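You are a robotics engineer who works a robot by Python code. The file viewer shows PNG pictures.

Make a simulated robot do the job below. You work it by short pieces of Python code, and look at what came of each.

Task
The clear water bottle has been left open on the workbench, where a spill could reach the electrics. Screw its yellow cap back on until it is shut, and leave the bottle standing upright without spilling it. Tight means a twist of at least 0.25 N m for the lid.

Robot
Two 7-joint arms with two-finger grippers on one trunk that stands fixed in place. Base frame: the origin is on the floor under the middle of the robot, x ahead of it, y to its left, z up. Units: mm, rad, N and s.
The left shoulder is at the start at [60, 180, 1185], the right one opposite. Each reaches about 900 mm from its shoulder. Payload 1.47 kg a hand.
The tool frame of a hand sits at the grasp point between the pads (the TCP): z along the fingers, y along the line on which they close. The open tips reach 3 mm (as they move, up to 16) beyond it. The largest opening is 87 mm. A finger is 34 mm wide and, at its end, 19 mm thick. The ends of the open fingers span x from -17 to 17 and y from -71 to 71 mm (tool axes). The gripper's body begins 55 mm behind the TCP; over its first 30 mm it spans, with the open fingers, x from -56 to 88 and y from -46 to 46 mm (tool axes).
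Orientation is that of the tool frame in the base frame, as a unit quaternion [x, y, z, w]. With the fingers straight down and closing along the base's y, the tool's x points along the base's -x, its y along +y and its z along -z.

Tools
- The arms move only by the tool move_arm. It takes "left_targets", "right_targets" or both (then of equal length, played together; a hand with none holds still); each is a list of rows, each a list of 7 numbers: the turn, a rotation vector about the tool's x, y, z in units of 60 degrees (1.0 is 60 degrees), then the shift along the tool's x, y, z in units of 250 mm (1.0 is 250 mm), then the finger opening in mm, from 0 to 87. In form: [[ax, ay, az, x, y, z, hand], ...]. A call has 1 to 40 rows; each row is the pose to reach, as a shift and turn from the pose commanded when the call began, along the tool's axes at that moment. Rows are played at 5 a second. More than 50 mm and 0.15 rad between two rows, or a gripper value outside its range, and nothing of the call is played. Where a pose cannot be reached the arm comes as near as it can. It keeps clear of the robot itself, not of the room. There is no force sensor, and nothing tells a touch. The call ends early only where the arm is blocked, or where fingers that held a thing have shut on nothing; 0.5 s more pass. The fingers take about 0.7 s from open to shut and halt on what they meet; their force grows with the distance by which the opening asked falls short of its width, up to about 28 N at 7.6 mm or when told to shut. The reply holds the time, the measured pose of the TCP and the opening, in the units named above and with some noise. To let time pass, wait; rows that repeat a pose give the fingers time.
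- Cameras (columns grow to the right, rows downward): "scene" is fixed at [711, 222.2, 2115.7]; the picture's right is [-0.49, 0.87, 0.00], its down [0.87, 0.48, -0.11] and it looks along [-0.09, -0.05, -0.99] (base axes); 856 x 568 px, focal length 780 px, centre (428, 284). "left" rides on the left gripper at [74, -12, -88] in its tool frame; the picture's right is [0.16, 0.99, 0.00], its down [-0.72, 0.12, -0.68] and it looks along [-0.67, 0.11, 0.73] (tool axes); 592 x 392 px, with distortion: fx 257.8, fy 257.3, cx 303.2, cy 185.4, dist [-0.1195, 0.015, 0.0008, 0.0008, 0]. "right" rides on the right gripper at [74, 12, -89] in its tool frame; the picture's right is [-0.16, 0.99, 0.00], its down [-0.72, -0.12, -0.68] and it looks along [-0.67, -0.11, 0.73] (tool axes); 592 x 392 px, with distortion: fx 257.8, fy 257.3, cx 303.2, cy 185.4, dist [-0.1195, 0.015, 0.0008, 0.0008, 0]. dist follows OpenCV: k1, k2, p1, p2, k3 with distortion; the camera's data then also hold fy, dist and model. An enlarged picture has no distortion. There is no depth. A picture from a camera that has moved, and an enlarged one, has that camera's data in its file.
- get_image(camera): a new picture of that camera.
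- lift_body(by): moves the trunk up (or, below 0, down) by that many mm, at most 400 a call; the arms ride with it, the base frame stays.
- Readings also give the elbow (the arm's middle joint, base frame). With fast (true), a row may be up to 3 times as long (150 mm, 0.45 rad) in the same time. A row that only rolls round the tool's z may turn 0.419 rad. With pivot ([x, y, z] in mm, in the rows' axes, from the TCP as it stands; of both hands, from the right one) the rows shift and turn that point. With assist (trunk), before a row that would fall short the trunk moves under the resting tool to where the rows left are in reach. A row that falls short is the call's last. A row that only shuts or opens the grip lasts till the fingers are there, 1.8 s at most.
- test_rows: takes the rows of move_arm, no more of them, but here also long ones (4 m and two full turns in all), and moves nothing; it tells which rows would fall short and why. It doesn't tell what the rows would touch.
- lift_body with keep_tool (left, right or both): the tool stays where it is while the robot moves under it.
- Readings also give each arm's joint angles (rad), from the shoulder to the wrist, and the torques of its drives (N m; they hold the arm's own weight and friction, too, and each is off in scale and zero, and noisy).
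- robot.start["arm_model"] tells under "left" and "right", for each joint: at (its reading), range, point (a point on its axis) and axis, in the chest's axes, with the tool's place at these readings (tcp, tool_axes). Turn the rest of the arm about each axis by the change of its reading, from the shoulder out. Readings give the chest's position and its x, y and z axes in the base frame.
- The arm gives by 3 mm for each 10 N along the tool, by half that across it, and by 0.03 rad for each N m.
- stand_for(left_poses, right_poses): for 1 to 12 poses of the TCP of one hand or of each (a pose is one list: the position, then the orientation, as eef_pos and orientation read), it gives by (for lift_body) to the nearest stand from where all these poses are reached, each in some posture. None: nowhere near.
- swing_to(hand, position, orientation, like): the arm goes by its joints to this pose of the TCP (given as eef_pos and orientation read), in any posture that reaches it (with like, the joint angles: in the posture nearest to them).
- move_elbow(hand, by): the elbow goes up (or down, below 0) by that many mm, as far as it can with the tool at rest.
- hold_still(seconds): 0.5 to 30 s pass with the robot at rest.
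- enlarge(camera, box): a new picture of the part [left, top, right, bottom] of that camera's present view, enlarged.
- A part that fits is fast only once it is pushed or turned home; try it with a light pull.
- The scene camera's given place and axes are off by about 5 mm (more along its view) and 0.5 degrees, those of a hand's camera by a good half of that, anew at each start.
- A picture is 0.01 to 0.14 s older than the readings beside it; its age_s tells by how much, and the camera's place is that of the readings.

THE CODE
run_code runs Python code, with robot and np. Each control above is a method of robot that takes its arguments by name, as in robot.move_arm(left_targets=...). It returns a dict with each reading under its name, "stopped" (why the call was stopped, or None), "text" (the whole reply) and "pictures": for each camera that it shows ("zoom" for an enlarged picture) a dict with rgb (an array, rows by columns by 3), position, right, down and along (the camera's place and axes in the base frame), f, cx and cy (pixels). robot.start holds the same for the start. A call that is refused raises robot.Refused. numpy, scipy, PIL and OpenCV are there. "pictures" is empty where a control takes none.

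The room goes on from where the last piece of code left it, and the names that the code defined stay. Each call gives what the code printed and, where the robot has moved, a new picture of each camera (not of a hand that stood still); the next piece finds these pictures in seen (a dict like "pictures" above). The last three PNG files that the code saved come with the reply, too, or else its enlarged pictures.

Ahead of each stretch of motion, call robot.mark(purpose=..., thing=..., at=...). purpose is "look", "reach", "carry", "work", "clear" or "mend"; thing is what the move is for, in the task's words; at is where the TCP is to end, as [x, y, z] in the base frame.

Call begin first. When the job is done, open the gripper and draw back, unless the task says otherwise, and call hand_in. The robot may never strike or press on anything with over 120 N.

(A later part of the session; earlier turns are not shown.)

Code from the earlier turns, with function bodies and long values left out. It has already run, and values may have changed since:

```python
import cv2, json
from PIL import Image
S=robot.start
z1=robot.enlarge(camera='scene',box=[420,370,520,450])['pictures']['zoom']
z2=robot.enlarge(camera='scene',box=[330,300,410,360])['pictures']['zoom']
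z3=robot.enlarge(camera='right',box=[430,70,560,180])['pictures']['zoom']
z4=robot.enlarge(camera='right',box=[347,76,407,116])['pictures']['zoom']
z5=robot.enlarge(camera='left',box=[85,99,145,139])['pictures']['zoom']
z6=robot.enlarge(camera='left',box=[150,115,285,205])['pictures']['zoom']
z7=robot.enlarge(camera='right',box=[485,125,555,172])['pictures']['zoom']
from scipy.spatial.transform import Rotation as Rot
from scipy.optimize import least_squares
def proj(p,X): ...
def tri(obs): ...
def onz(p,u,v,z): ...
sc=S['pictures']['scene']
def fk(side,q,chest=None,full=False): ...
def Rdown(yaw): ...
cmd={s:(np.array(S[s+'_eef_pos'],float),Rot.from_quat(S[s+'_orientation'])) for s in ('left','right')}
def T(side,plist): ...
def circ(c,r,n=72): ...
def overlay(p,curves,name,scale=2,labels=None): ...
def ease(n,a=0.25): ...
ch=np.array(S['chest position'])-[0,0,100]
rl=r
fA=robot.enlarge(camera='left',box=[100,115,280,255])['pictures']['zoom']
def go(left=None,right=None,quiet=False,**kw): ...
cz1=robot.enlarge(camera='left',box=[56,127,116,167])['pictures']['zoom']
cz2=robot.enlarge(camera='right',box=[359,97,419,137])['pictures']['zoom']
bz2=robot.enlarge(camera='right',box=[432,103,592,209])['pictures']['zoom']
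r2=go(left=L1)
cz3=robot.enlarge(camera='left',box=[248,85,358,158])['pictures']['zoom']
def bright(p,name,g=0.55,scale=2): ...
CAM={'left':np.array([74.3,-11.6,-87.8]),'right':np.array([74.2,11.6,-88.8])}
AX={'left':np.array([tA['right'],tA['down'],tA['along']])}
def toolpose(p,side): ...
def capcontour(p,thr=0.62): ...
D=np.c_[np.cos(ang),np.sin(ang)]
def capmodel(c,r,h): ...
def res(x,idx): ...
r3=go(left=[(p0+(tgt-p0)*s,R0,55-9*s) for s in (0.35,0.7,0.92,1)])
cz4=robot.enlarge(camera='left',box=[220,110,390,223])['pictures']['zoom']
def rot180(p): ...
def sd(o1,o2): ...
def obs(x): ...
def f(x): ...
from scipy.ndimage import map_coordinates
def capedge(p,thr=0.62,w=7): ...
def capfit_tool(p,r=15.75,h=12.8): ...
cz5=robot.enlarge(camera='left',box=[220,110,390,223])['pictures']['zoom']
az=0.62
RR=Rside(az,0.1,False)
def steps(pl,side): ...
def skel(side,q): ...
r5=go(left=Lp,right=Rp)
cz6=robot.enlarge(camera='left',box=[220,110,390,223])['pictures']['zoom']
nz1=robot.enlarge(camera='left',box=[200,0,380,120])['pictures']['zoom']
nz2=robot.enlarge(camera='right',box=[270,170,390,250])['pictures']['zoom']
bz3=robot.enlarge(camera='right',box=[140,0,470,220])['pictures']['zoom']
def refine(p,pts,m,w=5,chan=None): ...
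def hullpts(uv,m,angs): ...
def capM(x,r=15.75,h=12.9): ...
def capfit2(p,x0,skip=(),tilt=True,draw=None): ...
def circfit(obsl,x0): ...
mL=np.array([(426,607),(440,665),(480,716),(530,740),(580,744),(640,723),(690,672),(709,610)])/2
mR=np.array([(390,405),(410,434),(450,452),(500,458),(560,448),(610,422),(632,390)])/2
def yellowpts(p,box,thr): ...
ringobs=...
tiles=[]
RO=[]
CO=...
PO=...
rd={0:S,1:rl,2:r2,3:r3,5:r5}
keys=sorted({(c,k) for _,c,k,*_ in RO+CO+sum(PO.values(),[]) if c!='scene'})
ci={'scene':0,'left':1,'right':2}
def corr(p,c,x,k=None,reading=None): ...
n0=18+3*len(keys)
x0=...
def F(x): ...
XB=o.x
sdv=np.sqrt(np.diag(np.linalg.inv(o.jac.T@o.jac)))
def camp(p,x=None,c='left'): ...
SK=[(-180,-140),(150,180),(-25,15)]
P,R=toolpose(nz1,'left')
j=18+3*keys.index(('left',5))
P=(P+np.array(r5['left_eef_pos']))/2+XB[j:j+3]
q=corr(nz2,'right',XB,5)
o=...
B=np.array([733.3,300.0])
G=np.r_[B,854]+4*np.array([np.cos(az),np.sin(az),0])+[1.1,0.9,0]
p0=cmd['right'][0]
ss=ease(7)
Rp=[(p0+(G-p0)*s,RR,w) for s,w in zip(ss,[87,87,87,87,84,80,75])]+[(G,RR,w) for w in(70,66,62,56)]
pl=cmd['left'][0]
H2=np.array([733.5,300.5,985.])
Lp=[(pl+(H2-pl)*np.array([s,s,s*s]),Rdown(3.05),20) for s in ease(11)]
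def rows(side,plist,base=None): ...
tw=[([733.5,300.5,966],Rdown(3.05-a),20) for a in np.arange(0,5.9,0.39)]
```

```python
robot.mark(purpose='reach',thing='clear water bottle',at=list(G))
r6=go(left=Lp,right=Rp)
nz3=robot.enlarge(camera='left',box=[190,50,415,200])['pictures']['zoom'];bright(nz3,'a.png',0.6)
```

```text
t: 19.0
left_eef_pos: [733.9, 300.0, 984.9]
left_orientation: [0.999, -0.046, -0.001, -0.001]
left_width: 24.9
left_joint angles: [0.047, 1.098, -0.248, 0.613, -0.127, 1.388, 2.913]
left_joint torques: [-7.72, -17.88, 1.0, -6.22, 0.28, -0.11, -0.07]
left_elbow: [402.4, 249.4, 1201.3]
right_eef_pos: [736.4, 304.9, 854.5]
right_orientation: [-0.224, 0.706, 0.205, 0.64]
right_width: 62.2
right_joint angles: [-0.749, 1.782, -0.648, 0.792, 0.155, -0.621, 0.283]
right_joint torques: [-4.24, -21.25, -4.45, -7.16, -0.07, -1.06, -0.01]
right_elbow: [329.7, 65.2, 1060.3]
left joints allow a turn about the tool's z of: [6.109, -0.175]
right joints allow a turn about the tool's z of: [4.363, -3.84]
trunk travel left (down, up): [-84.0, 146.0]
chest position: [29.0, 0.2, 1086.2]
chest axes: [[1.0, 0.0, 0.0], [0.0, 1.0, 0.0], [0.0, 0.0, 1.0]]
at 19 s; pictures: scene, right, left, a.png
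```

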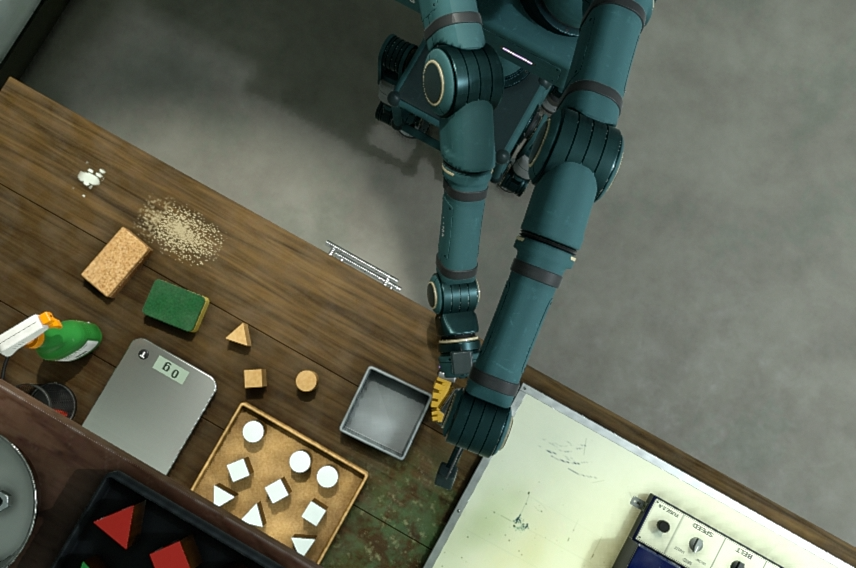

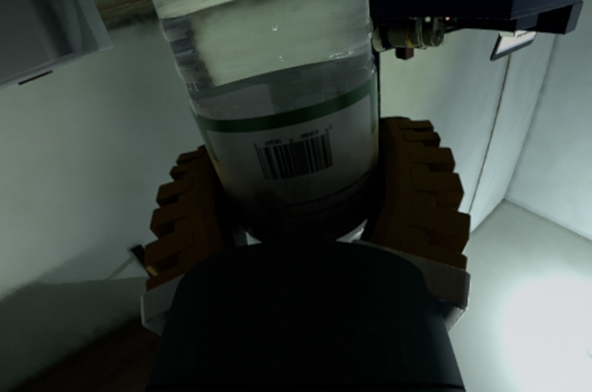

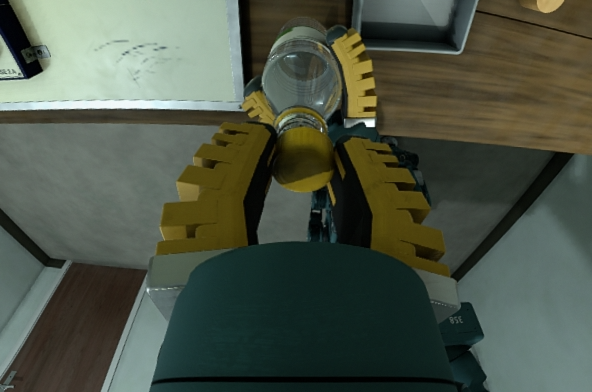

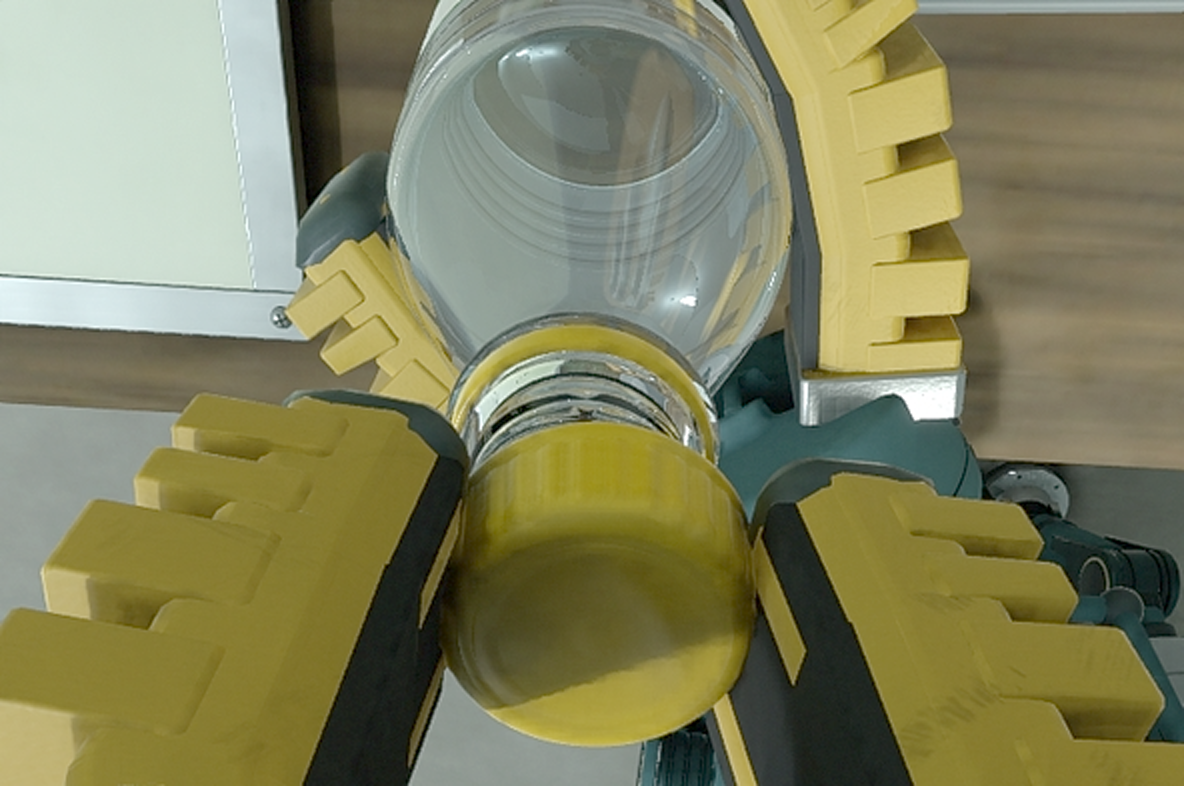

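```python
l6,rr6=seen['left'],seen['right']
nz4=robot.enlarge(camera='left',box=[245,95,359,171])['pictures']['zoom']
bz4=robot.enlarge(camera='right',box=[110,0,450,225])['pictures']['zoom']
def ringfit(p,ztop,x0=(0,0),draw=None,free=False):
    tp=camp(p);im=cv2.GaussianBlur(p['rgb'].astype(np.float32),(0,0),0.7);Y=(im[...,0]-im[...,2])/(im[...,0]+6)
    x=np.array([x0[0],x0[1],ztop+3.0]);E=[]
    for a in np.radians(np.arange(-85,75,4.)):
        rr=np.arange(22,11,-0.05);X=np.c_[x[0]+rr*np.cos(a),x[1]+rr*np.sin(a),np.full(len(rr),x[2])];uv=proj(tp,X)
        v=map_coordinates(Y,[uv[:,1]-.5,uv[:,0]-.5],order=1);k=np.nonzero((v[1:]>0.42)&(v[:-1]<=0.42))[0]
        if len(k):E.append(uv[k[0]])
    def f(y):
        z=y[2] if free else x[2];X=np.array([onz(tp,u,v,z) for u,v in E]);return np.hypot(X[:,0]-y[0],X[:,1]-y[1])-15.89
    o=least_squares(f,x,loss='cauchy',f_scale=0.15)
    if draw:
        q=dict(tp);q['rgb']=(255*(p['rgb']/255.)**0.6).astype(np.uint8)
        for a in E:q['rgb'][int(a[1]),int(a[0])]=(255,255,255)
        overlay(q,[circ(o.x,15.89),circ(o.x-[0,0,15],12.4),circ([-0.3,0,13.6],15.66)],draw)
    return o.x,np.median(np.abs(o.fun))
print(toolpose(nz4,'left')[0])
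print(ringfit(nz4,985-949.2,draw='a.png'),ringfit(nz4,985-949.2,free=True))
q=corr(bz4,'right',XB,reading=r6);q['rgb']=(255*(bz4['rgb']/255.)**0.5).astype(np.uint8)
zs=[790,800,815,830,864];overlay(q,[circ([733.3,300,z],32.5) for z in zs],'b.png',labels=zs)
q=corr(nz3,'left',XB,reading=r6);print(proj(q,XB[n0+10:n0+13])*2)
q=corr(l6,'left',XB,reading=r6);q['rgb']=(255*(q['rgb']/255.)**0.6).astype(np.uint8)
overlay(q,[circ([733.3,300,z],32.5) for z in (755,815,883)]+[circ([733.3,300,946.2],15.9)],'c.png',scale=5);Image.open('c.png').crop((1000,0,2100,800)).save('c.png')
```

```text
[732.86 301.44 984.59]
(array([-3.13, -1.15, 38.8 ]), np.float64(0.12967899301356134)) (array([-6.66, -0.96, 46.13]), np.float64(0.08196476031216449))
[[283.2  317.32]]
at 19 s; pictures: a.png, b.png, c.png
```

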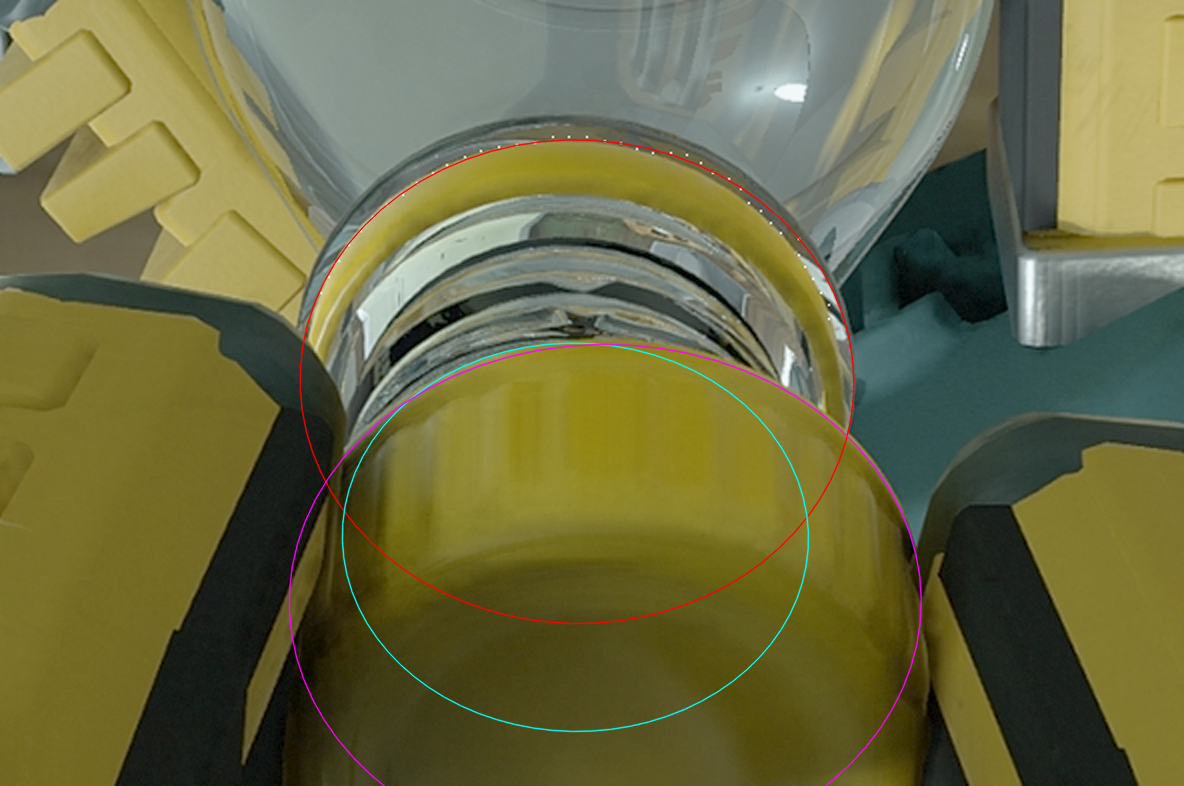

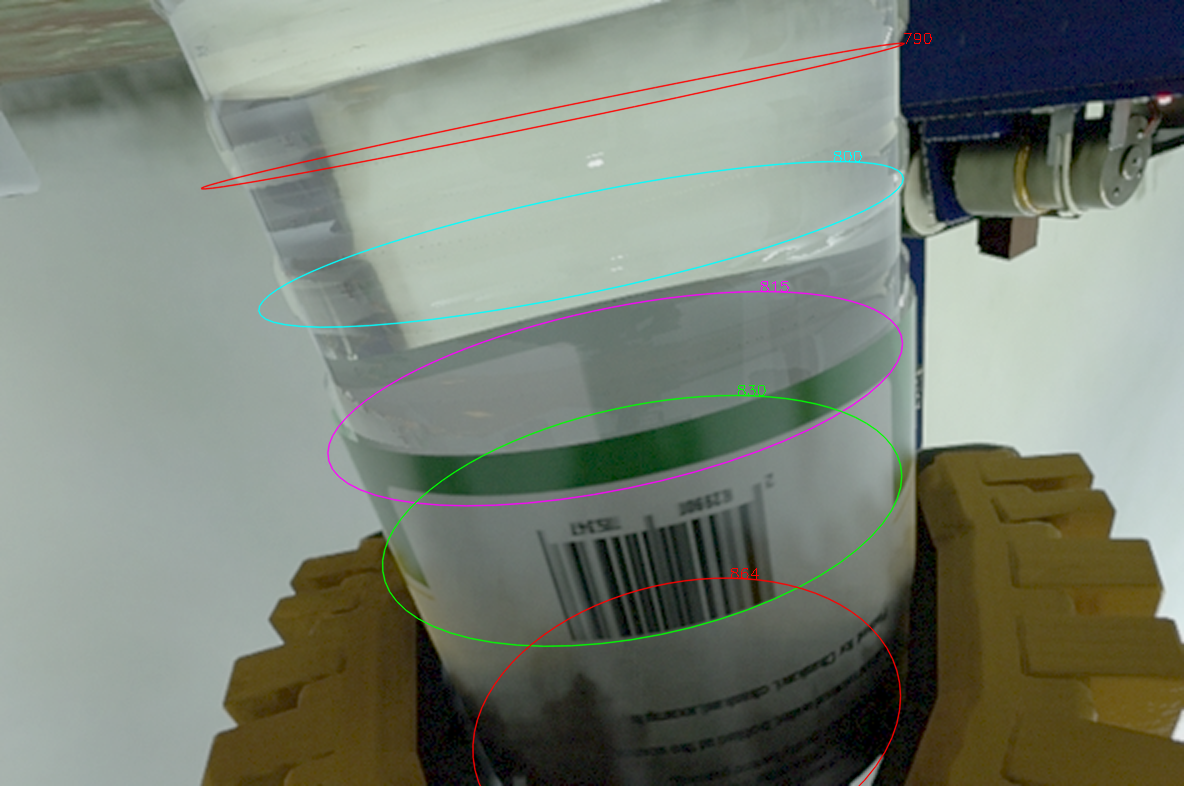

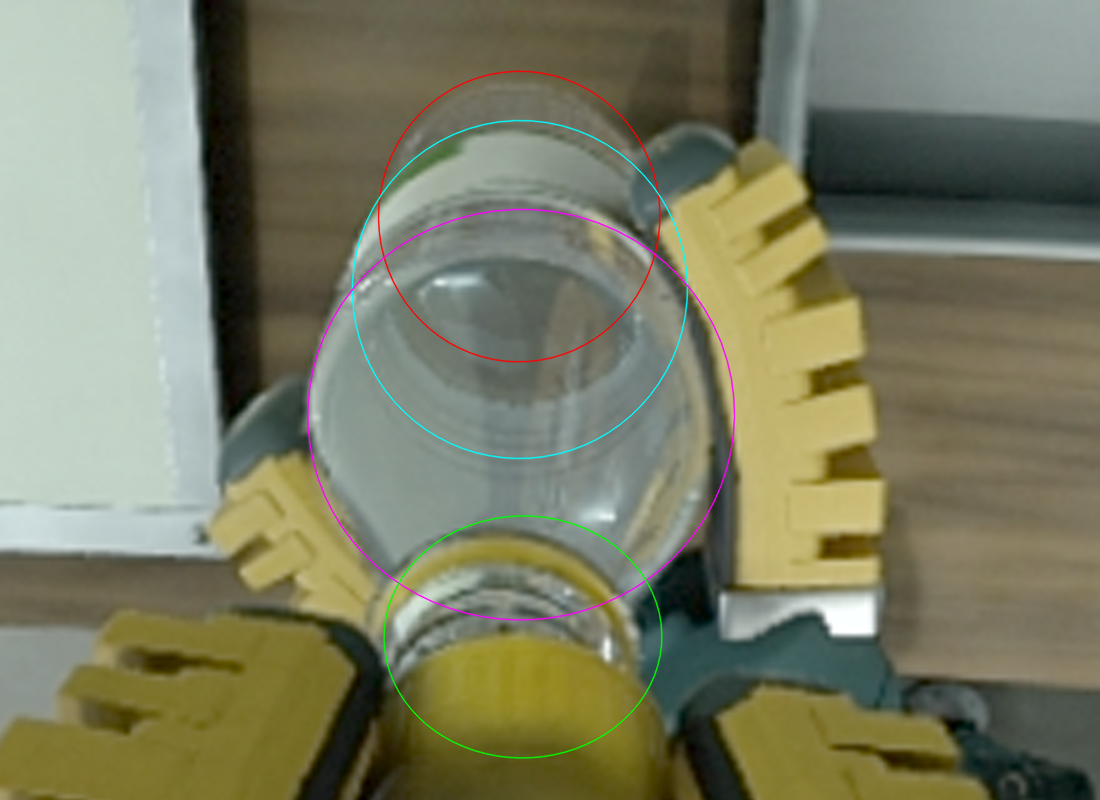

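```python
def crop(p,box,s,g=0.6):
    im=(255*(p['rgb']/255.)**g).astype(np.uint8)[box[1]:box[3],box[0]:box[2]];return cv2.resize(im,None,fx=s,fy=s,interpolation=cv2.INTER_CUBIC)
f1=np.array([(405,540),(422,460),(470,398),(570,362),(660,384),(720,445),(746,540),(738,605)])/2
f4=np.array([(302,325),(322,255),(370,191),(450,140),(575,116),(700,142),(790,209),(840,290),(854,370),(849,425)])/2
f1,_=refine(nz1,f1,np.array([287,270.]),2);f4,_=refine(nz4,f4,np.array([288,188.]),2.5)
q1=corr(nz1,'left',XB,5);X=np.array([onz(q1,u,v,945) for u,v in f1])
o=least_squares(lambda y:np.hypot(X[:,0]-y[0],X[:,1]-y[1])-y[2],[733,300,16.5]);print(o.x,o.fun);rf=o.x[2]
t4=camp(nz4)
for z in(38,39,40,41,42,43,44):
    X=np.array([onz(t4,u,v,z) for u,v in f4]);o=least_squares(lambda y:np.hypot(X[:,0]-y[0],X[:,1]-y[1])-y[2],[0,0,16.5]);print(z,o.x,o.fun)
Image.fromarray(crop(nz1,(190,170,390,380),5)).save('a.png');Image.fromarray(crop(nz4,(135,45,445,240),4)).save('b.png')
q=corr(bz4,'right',XB,reading=r6);print(proj(q,XB[n0+16:n0+22].reshape(2,3))*2)
```

```text
[733.72 299.8   16.34] [ 0.01 -0.03  0.09 -0.18  0.13  0.01 -0.04  0.  ]
38 [-1.54 -1.62 15.95] [-0.2  -0.    0.09  0.22  0.03 -0.07 -0.2  -0.02 -0.11  0.26]
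39 [-2.14 -1.54 16.07] [-0.2  -0.    0.09  0.22  0.03 -0.07 -0.2  -0.02 -0.11  0.26]
40 [-2.74 -1.46 16.2 ] [-0.2  -0.    0.09  0.23  0.03 -0.07 -0.2  -0.02 -0.12  0.26]
41 [-3.33 -1.38 16.32] [-0.21 -0.    0.09  0.23  0.03 -0.07 -0.2  -0.02 -0.12  0.27]
42 [-3.93 -1.3  16.44] [-0.21 -0.    0.09  0.23  0.03 -0.07 -0.21 -0.02 -0.12  0.27]
43 [-4.53 -1.22 16.57] [-0.21 -0.    0.09  0.23  0.03 -0.07 -0.21 -0.02 -0.12  0.27]
44 [-5.13 -1.14 16.69] [-0.21 -0.    0.09  0.23  0.03 -0.07 -0.21 -0.02 -0.12  0.27]
[[551.55 639.4 ]
 [750.44 608.53]]
at 19 s; pictures: a.png, b.png
```

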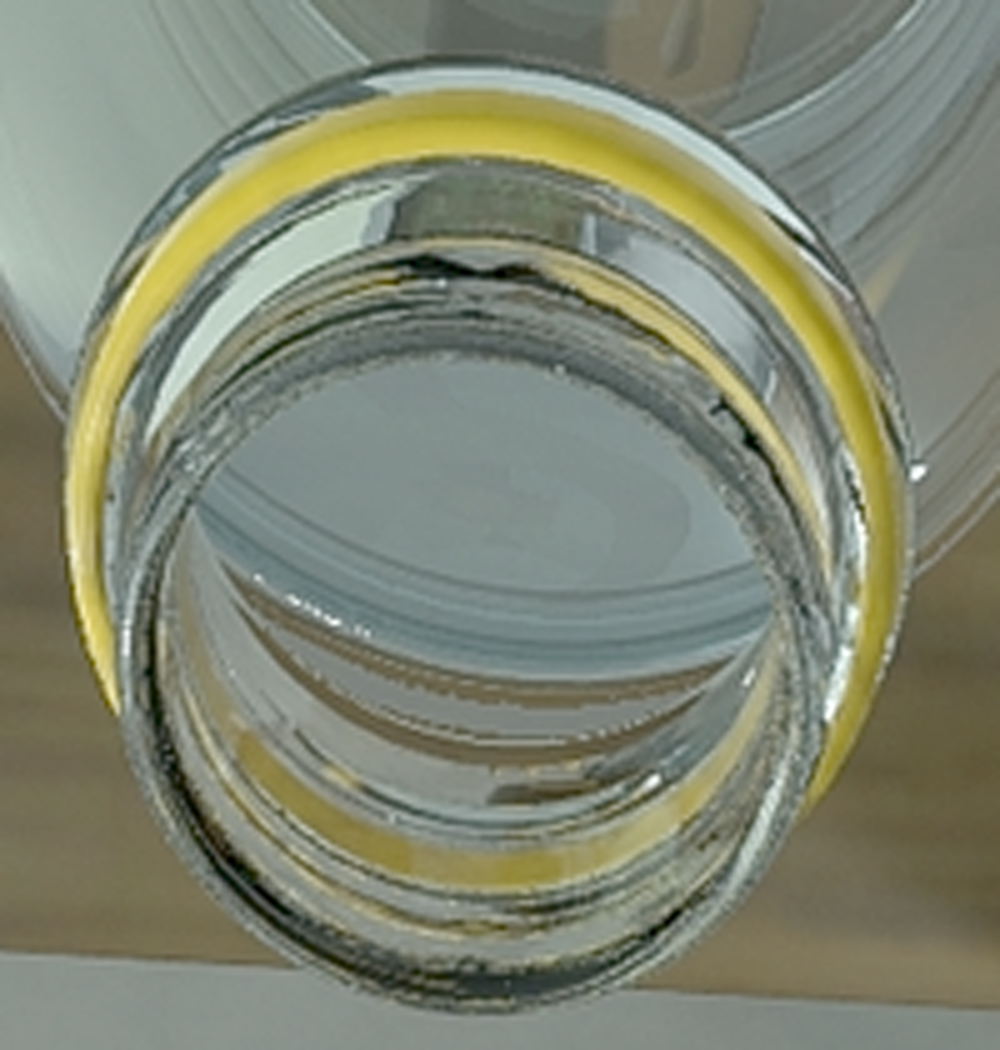

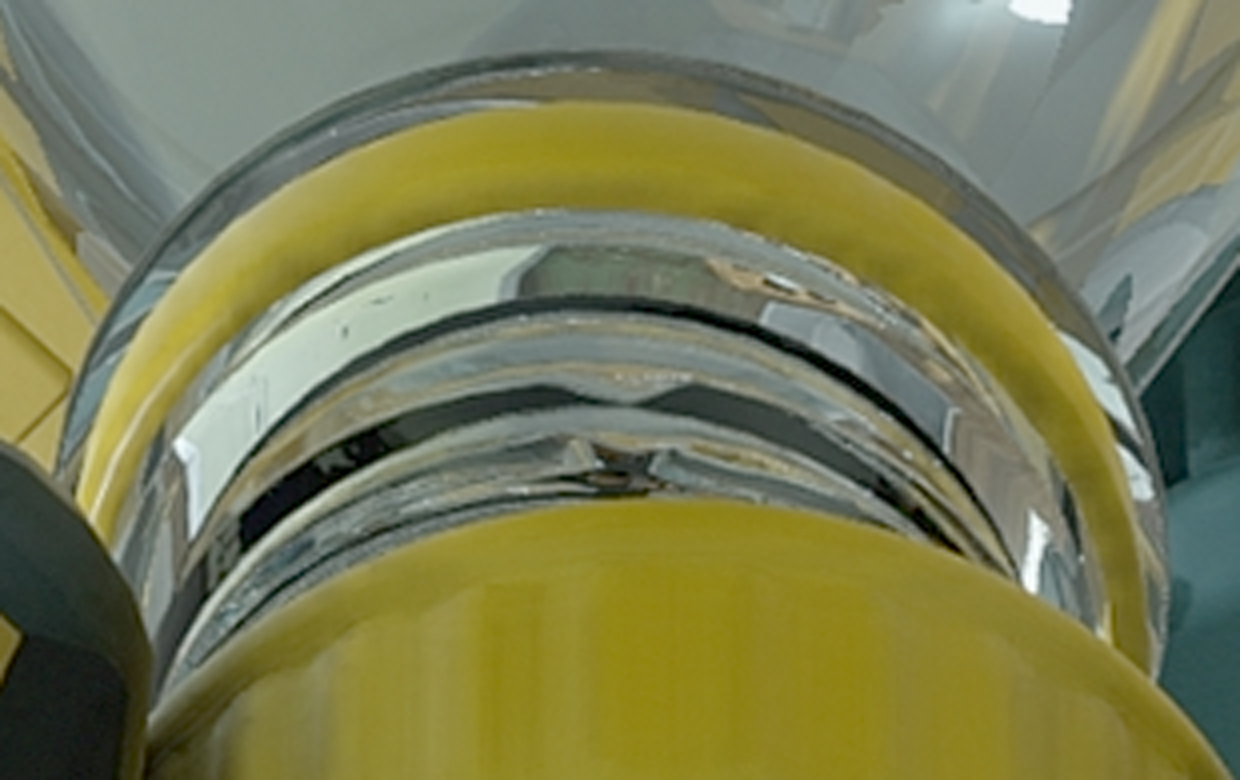

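```python
p0,R0=cmd['left'];pc=p0+R0.apply([-2.9,-1.45,0])
robot.mark(purpose='carry',thing='yellow cap',at=list(pc-[0,0,17]))
r7=go(left=[(pc-[0,0,d],R0,20) for d in(4,8,12,15,17)])
nz5=robot.enlarge(camera='left',box=[220,100,390,213])['pictures']['zoom'];bright(nz5,'a.png',0.6)
print(toolpose(nz5,'left')[0],capfit2(nz5,[0,0,13.5,0,0],skip=[(-180,15),(150,180)],tilt=False))
for r_ in (r6,r7): print(fk('left',r_['left_joint angles'],r_['chest position'])[0])
```

```text
t: 21.0
left_eef_pos: [730.9, 302.3, 973.3]
left_orientation: [0.999, -0.046, 0.001, 0.003]
left_width: 27.6
left_joint angles: [0.054, 1.087, -0.248, 0.665, -0.122, 1.342, 2.909]
left_joint torques: [-5.36, -13.54, -0.37, -4.14, -0.3, -0.25, -0.06]
left_elbow: [397.4, 251.0, 1205.8]
right_eef_pos: [736.4, 304.7, 854.5]
right_orientation: [-0.225, 0.706, 0.205, 0.64]
right_width: 62.2
right_joint angles: [-0.747, 1.785, -0.648, 0.789, 0.159, -0.621, 0.279]
right_joint torques: [-5.52, -21.83, -6.28, -7.76, 0.21, -1.49, -0.08]
right_elbow: [331.6, 62.3, 1061.9]
left joints allow a turn about the tool's z of: [6.109, -0.175]
trunk travel left (down, up): [-84.0, 146.0]
chest position: [29.2, -1.3, 1086.2]
chest axes: [[1.0, 0.0, 0.0005], [0.0, 1.0, 0.0002], [-0.0005, -0.0002, 1.0]]
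[730.33 303.37 971.91] (array([-2.43,  0.22, 14.53,  0.  , -0.  ]), np.float64(0.3))
[732.5  299.73 986.39]
[730.11 301.48 974.42]
at 21 s; pictures: scene, left, a.png
```

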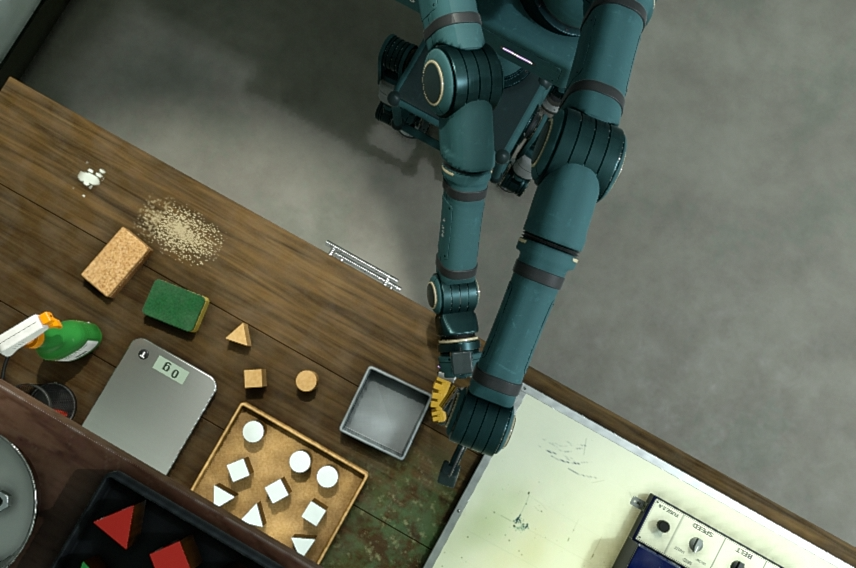

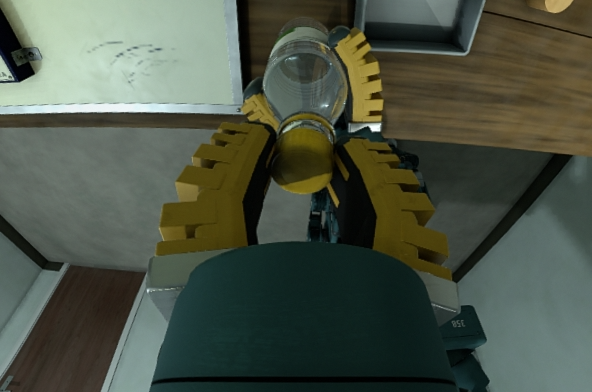

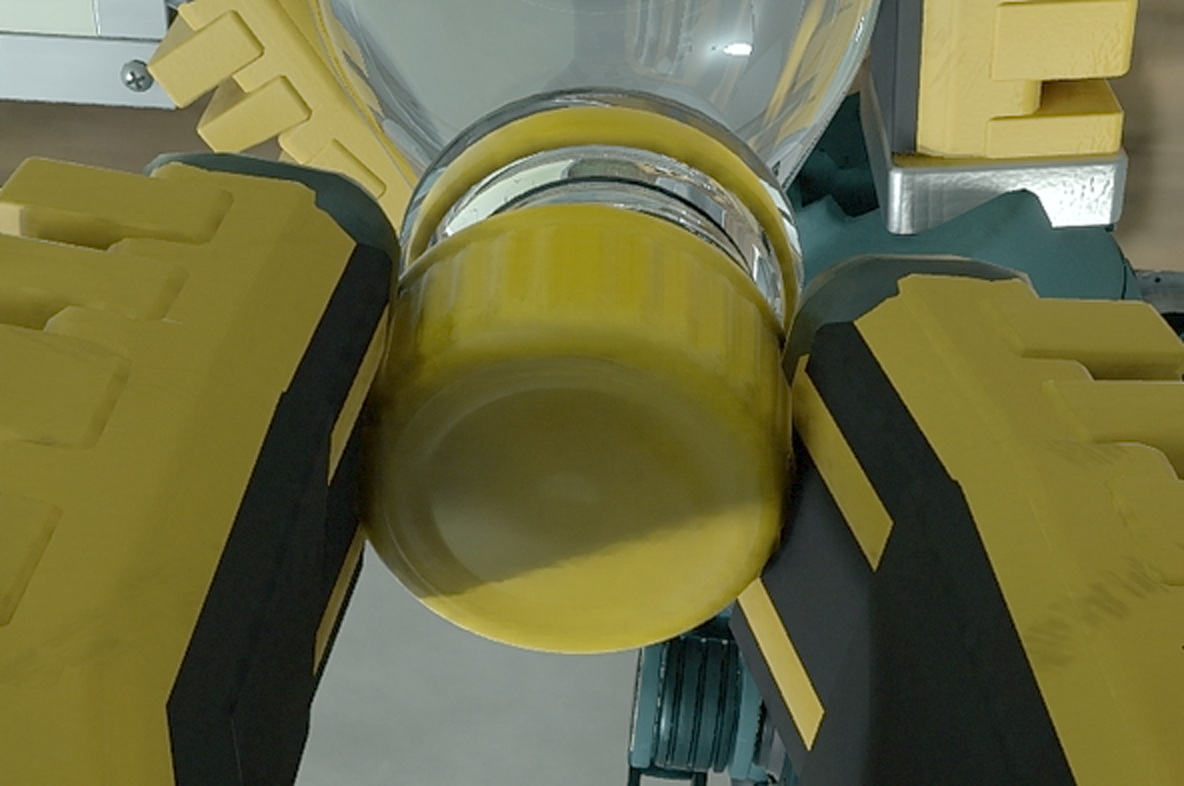

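```python
nz6=robot.enlarge(camera='left',box=[235,105,371,196])['pictures']['zoom']
f5=np.array([(400,238),(440,155),(510,105),(600,88),(700,110),(770,175),(803,270)])/2
f5,_=refine(nz5,f5,np.array([300,135.]),2.5);t5=camp(nz5)
for z in(26,27,28,29,30,31):
    X=np.array([onz(t5,u,v,z) for u,v in f5]);o=least_squares(lambda y:np.hypot(X[:,0]-y[0],X[:,1]-y[1])-y[2],[0,0,16.5]);print(z,o.x,o.fun)
print(capfit2(nz5,[-0.3,0,13,0,0],skip=SK,tilt=False,draw='b.png'),capfit2(nz5,[-0.3,0,13,0,0],skip=SK))
bright(nz6,'a.png',0.6)
def jac(side,q,chest):
    q=np.array(q,float);P,R=fk(side,q,chest);J=np.zeros((6,7))
    for i in range(7):
        d=q.copy();d[i]+=1e-5;P2,R2=fk(side,d,chest);J[:,i]=np.r_[(P2-P)/1000,Rot.from_matrix(R2@R.T).as_rotvec()]/1e-5
    return J
for s in('left','right'):
    J=jac(s,r7[s+'_joint angles'],ch);dt=np.array(r7[s+'_joint torques'])-r6[s+'_joint torques'];print(s,np.linalg.lstsq(J[:3].T,dt,rcond=None)[0])
```

```text
26 [ 1.52  1.16 16.01] [-0.03 -0.09  0.19 -0.02 -0.04 -0.1   0.09]
27 [ 0.89  1.28 16.14] [-0.03 -0.1   0.2  -0.02 -0.04 -0.1   0.09]
28 [ 0.26  1.39 16.28] [-0.03 -0.1   0.2  -0.02 -0.04 -0.1   0.09]
29 [-0.37  1.5  16.42] [-0.03 -0.1   0.2  -0.02 -0.04 -0.1   0.09]
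30 [-1.01  1.61 16.56] [-0.03 -0.1   0.2  -0.02 -0.04 -0.1   0.09]
31 [-1.64  1.73 16.69] [-0.03 -0.1   0.2  -0.02 -0.04 -0.11  0.09]
(array([ 0.72, -0.42, 11.46, -0.  , -0.  ]), np.float64(0.86)) (array([-0.5 , -0.18, 12.77, -0.  , -0.08]), np.float64(0.44))
left [ 0.82  1.81 -7.37]
right [-2.01 -0.74  2.03]
at 21 s; pictures: b.png, a.png
```

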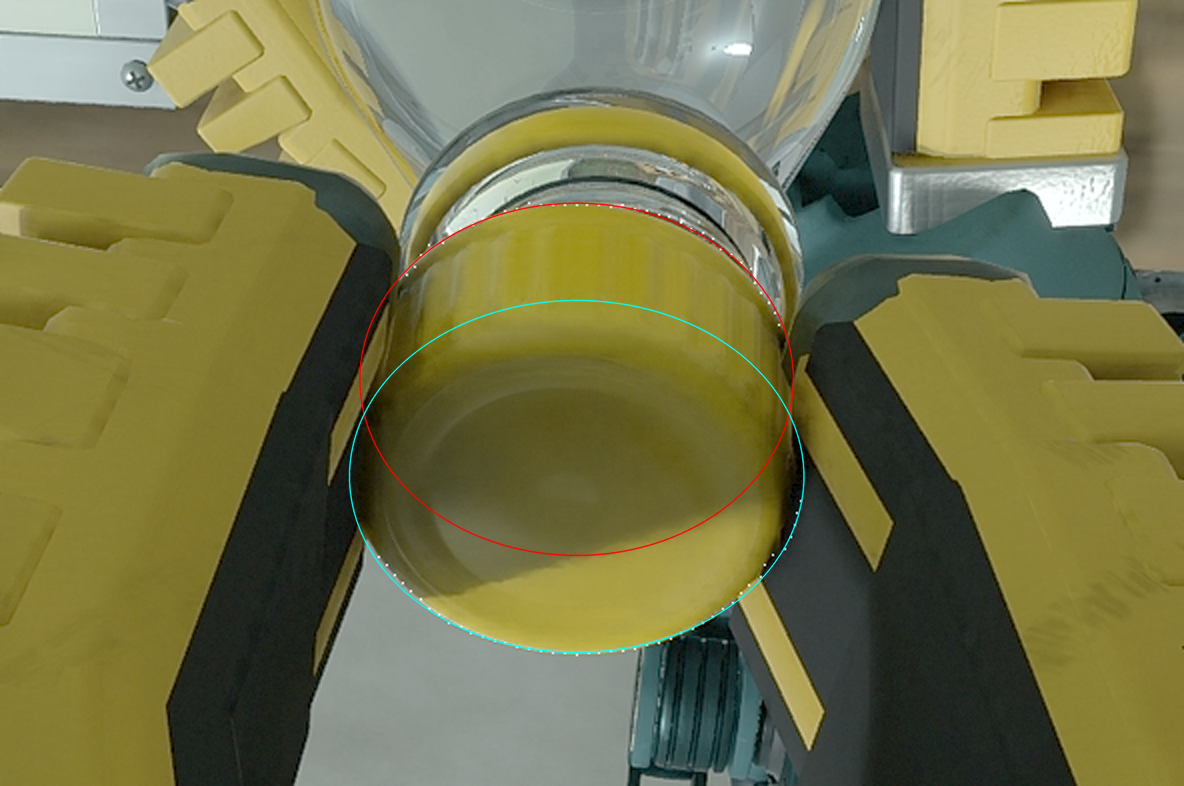

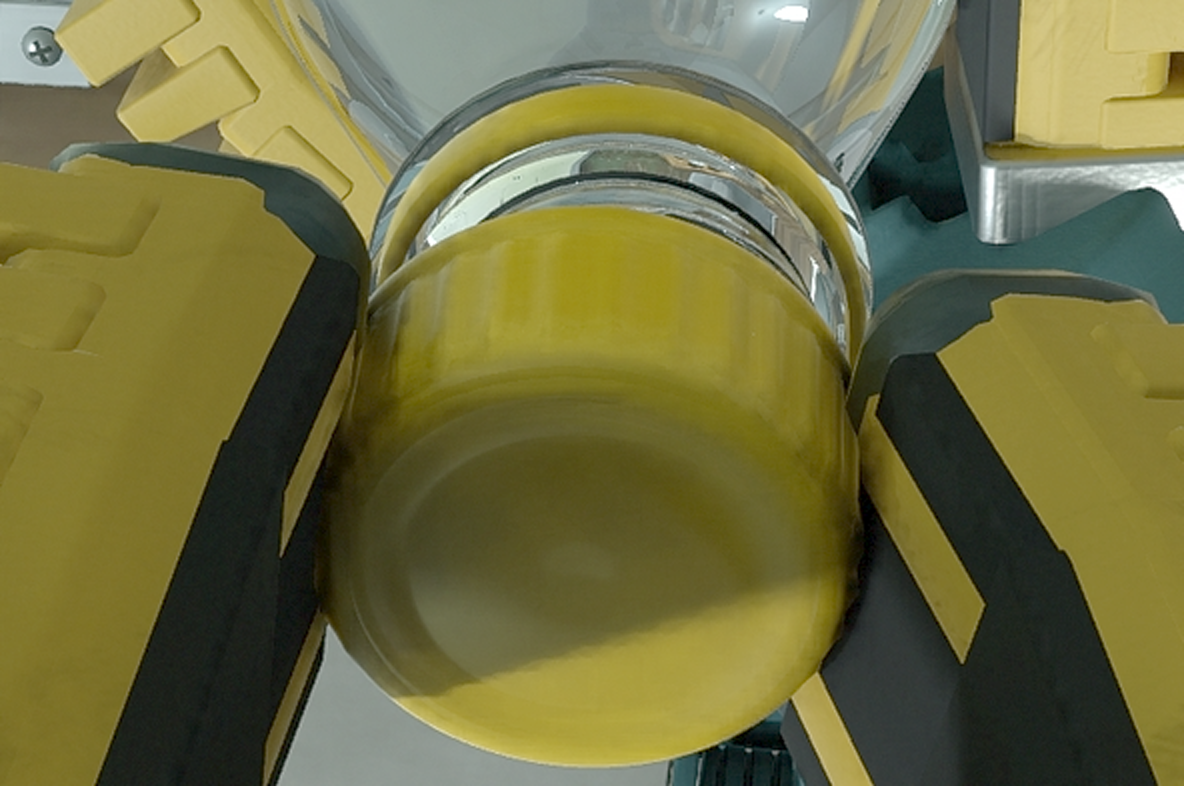

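```python
p0,R0=cmd['left'];p1=p0+R0.apply([0,1.2,-5.0])
robot.mark(purpose='carry',thing='yellow cap',at=list(p1))
r8=go(left=[(p0+R0.apply([0,0.4,-3.5]),R0,20),(p1,R0,20)])
def flangefit(p,x0,r=16.34,draw=None,arange=(-62,66)):
    tp=camp(p);x=np.array(x0,float)
    im=cv2.GaussianBlur(p['rgb'].astype(np.float32),(0,0),0.7);Y=(im[...,1]-im[...,2])/(im[...,1]+6)
    E=[]
    for a in np.radians(np.arange(*arange,3.)):
        rr=np.arange(21,11,-0.05);uv=proj(tp,np.c_[x[0]+rr*np.cos(a),x[1]+rr*np.sin(a),np.full(len(rr),x[2])])
        v=map_coordinates(Y,[uv[:,1]-.5,uv[:,0]-.5],order=1);k=np.nonzero((v[1:]>0.52)&(v[:-1]<=0.52))[0]
        for j in k:
            if v[j:j+25].max()>0.62 and rr[j]<19: E.append(uv[j]);break
    out=[]
    for z in x[2]+np.array([-2,-1,0,1,2]):
        X=np.array([onz(tp,u,v,z) for u,v in E]);o=least_squares(lambda y:np.hypot(X[:,0]-y[0],X[:,1]-y[1])-15.6,x[:2],loss='cauchy',f_scale=0.1);out.append([*o.x,z,np.median(abs(o.fun))])
    return np.array(out)
nz7=robot.enlarge(camera='left',box=[220,100,390,213])['pictures']['zoom'];bright(nz7,'a.png',0.6)
print(flangefit(nz4,[-3,-1.4,39.5]));print(flangefit(nz5,[0,1.4,27.3]));print(flangefit(nz7,[0,0,28]))
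print(capfit2(nz7,[-0.3,0,13,0,0],skip=SK,tilt=False),capfit2(nz7,[-0.3,0,13,0,0],skip=SK))
def force(r,ref=None,s='left'):
    ref=ref or r6;J=jac(s,r[s+'_joint angles'],ch);return np.linalg.lstsq(J[:3].T,np.array(r[s+'_joint torques'])-ref[s+'_joint torques'],rcond=None)[0]
print(force(r8),fk('left',r8['left_joint angles'],ch)[0],fk('left',r7['left_joint angles'],ch)[0],fk('left',r6['left_joint angles'],ch)[0])
```

```text
t: 21.9
left_eef_pos: [729.7, 301.9, 974.1]
left_orientation: [0.999, -0.045, 0.0, 0.002]
left_width: 25.1
left_joint angles: [0.051, 1.084, -0.25, 0.67, -0.124, 1.344, 2.911]
left_joint torques: [-6.67, -15.74, 1.18, -5.81, 0.29, 0.06, -0.17]
left_elbow: [397.6, 251.4, 1207.8]
right_eef_pos: [736.3, 304.5, 854.5]
right_orientation: [-0.225, 0.705, 0.207, 0.64]
right_width: 62.2
right_joint angles: [-0.747, 1.782, -0.648, 0.794, 0.157, -0.623, 0.283]
right_joint torques: [-4.95, -22.64, -4.64, -7.57, -0.1, -1.35, 0.02]
right_elbow: [330.1, 65.1, 1064.3]
left joints allow a turn about the tool's z of: [6.109, -0.175]
trunk travel left (down, up): [-84.0, 146.0]
chest position: [29.6, -1.2, 1086.2]
chest axes: [[1.0, 0.0, 0.0001], [0.0, 1.0, 0.0001], [-0.0001, -0.0001, 1.0]]
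[[-2.46 -1.87 37.5   0.09]
 [-2.94 -1.76 38.5   0.09]
 [-3.41 -1.64 39.5   0.09]
 [-3.88 -1.53 40.5   0.09]
 [-4.34 -1.41 41.5   0.1 ]]
[[ 0.74  0.94 25.3   0.15]
 [ 0.24  1.07 26.3   0.12]
 [-0.26  1.21 27.3   0.1 ]
 [-0.75  1.35 28.3   0.08]
 [-1.25  1.51 29.3   0.08]]
[[ 1.33  1.22 26.    0.15]
 [ 0.84  1.35 27.    0.15]
 [ 0.34  1.48 28.    0.14]
 [-0.2   1.28 29.    0.16]
 [-0.69  1.43 30.    0.13]]
(array([ 0.37, -0.38, 12.5 , -0.  , -0.  ]), np.float64(0.55)) (array([-0.98,  0.05, 14.  , -0.05, -0.07]), np.float64(0.54))
[ 1.14  0.35 -3.36] [729.97 302.28 973.89] [731.01 302.78 973.02] [733.6  299.53 984.99]
at 22 s; pictures: scene, a.png
```

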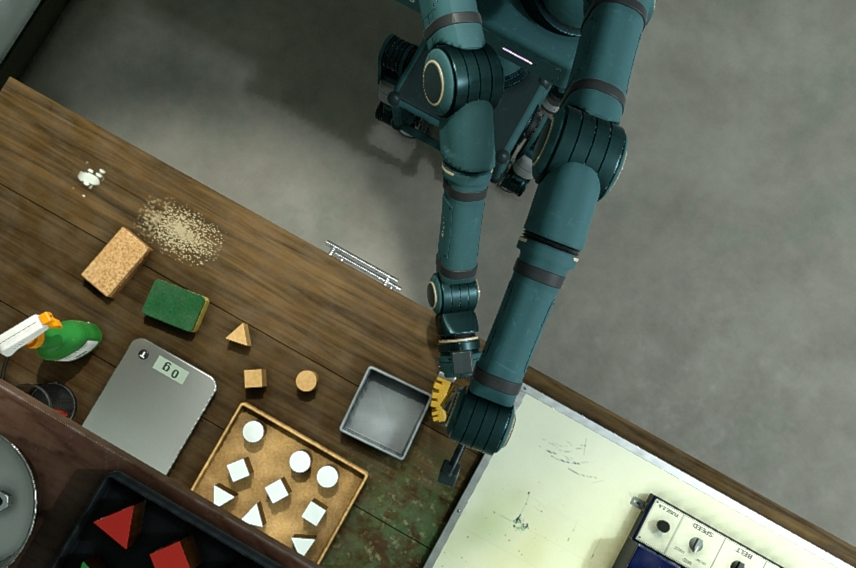

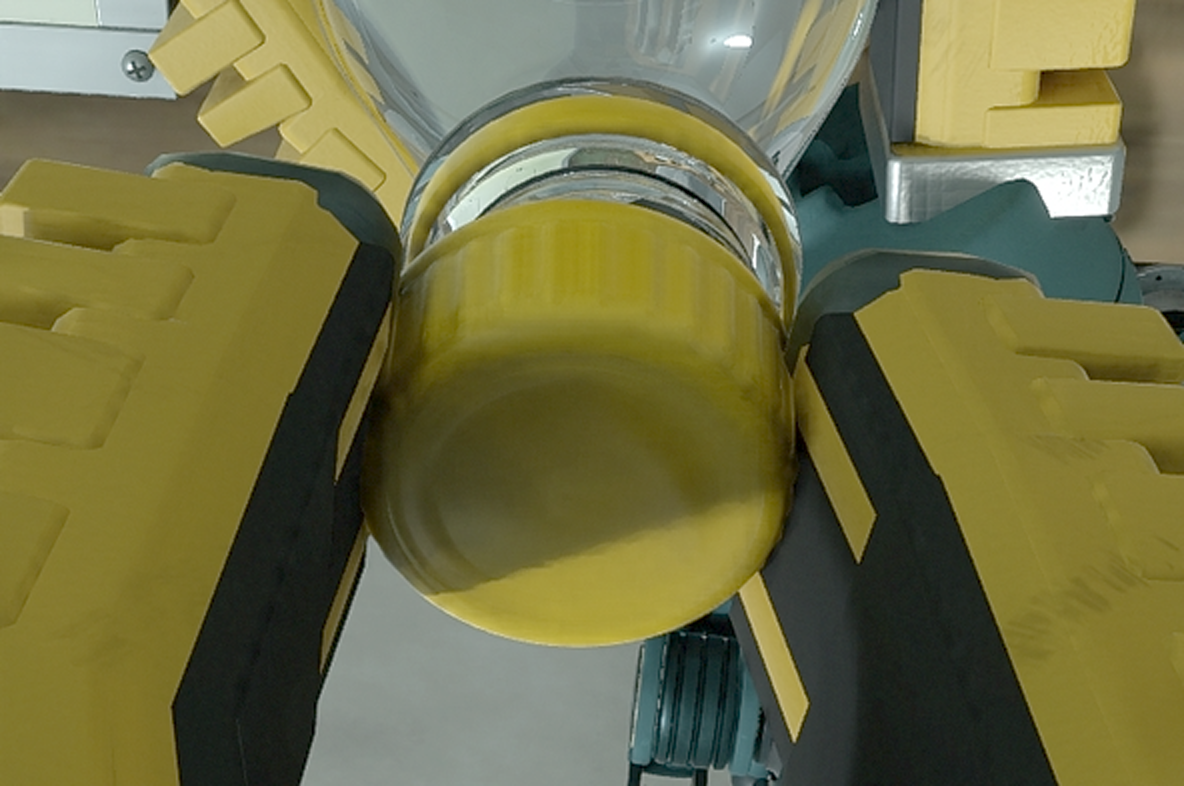

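```python
p0,R0=cmd['left'];p1=p0+R0.apply([0.2,0.2,-2.5])
robot.mark(purpose='carry',thing='yellow cap',at=list(p1))
def look(r,z,name='a.png'):
    p=robot.enlarge(camera='left',box=[220,100,390,213])['pictures']['zoom'];bright(p,name,0.6)
    try:print('ring',flangefit(p,[0,0.5,z])[1:4])
    except Exception as e:print('no ring fit')
    print('cap',capfit2(p,[-0.3,0,13,0,0],skip=SK,tilt=False))
    print('cmd',cmd['left'][0],'read',r['left_eef_pos'],'fk',fk('left',r['left_joint angles'],ch)[0],'cam',toolpose(p,'left')[0],r['left_orientation'],'w',r['left_width'],'F',force(r),r['left_joint torques'])
    return p
r9=go(left=[(p1,R0,20)],quiet=True);nz8=look(r9,29.5)
```

```text
ring [[ 0.58 -0.27 28.5   0.18]
 [ 0.2   0.33 29.5   0.12]
 [-0.29  0.42 30.5   0.11]]
cap (array([ 0.5 , -0.35, 12.63, -0.  , -0.  ]), np.float64(0.77))
cmd [730.82 300.8  975.5 ] read [730.5, 300.1, 977.1] fk [730.82 301.   976.45] cam [730.74 301.7  975.74] [0.999, -0.046, 0.0, 0.001] w 24.9 F [ 1.33  0.13 -0.8 ] [-7.61, -17.34, 1.06, -6.56, 0.3, -0.09, -0.1]
at 23 s; pictures: scene, a.png
```

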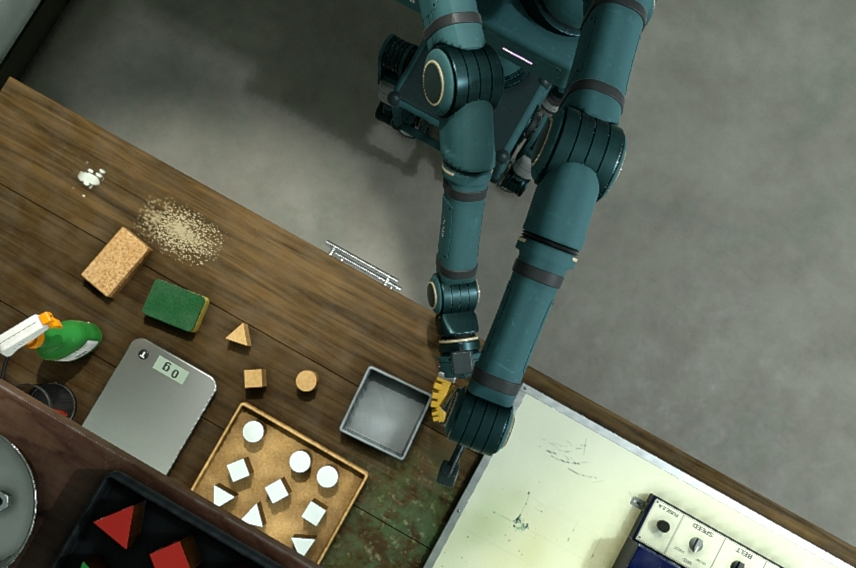

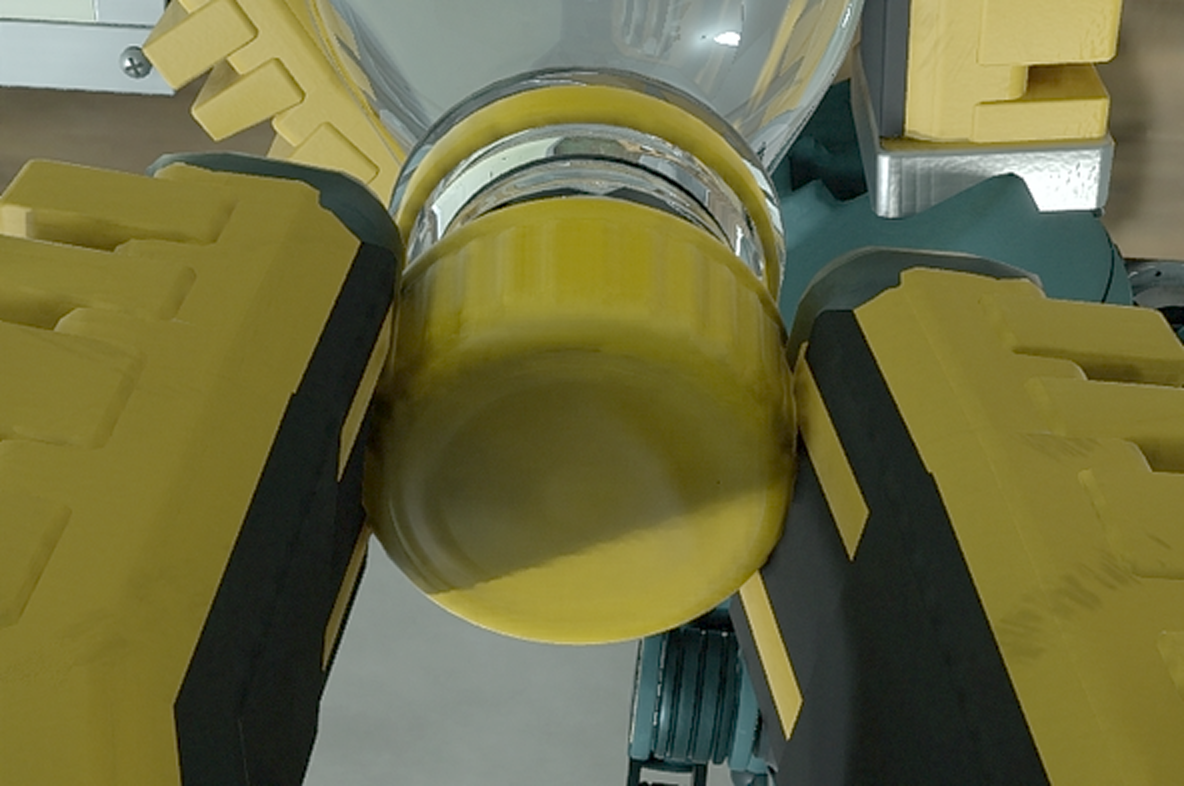

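```python
p0,R0=cmd['left'];p1=p0+R0.apply([0,0.6,5.5])
robot.mark(purpose='carry',thing='yellow cap',at=list(p1))
r10=go(left=[(p0+R0.apply([0,0.6,d]),R0,20) for d in(1,3,5.5)],quiet=True);nz9=look(r10,25)
```

```text
ring [[ 0.99 -0.71 24.    0.14]
 [ 0.49 -0.56 25.    0.14]
 [-0.   -0.4  26.    0.12]]
cap (array([ 0.21, -0.28, 12.92, -0.  , -0.  ]), np.float64(0.59))
cmd [730.76 300.2  970.  ] read [729.1, 299.9, 971.2] fk [730.24 300.61 970.72] cam [728.88 300.98 970.08] [0.999, -0.046, 0.0, 0.001] w 24.9 F [ 0.74 -0.19 -0.83] [-7.83, -17.32, 1.0, -6.13, 0.29, -0.21, -0.09]
at 23 s; pictures: scene, left, a.png
```

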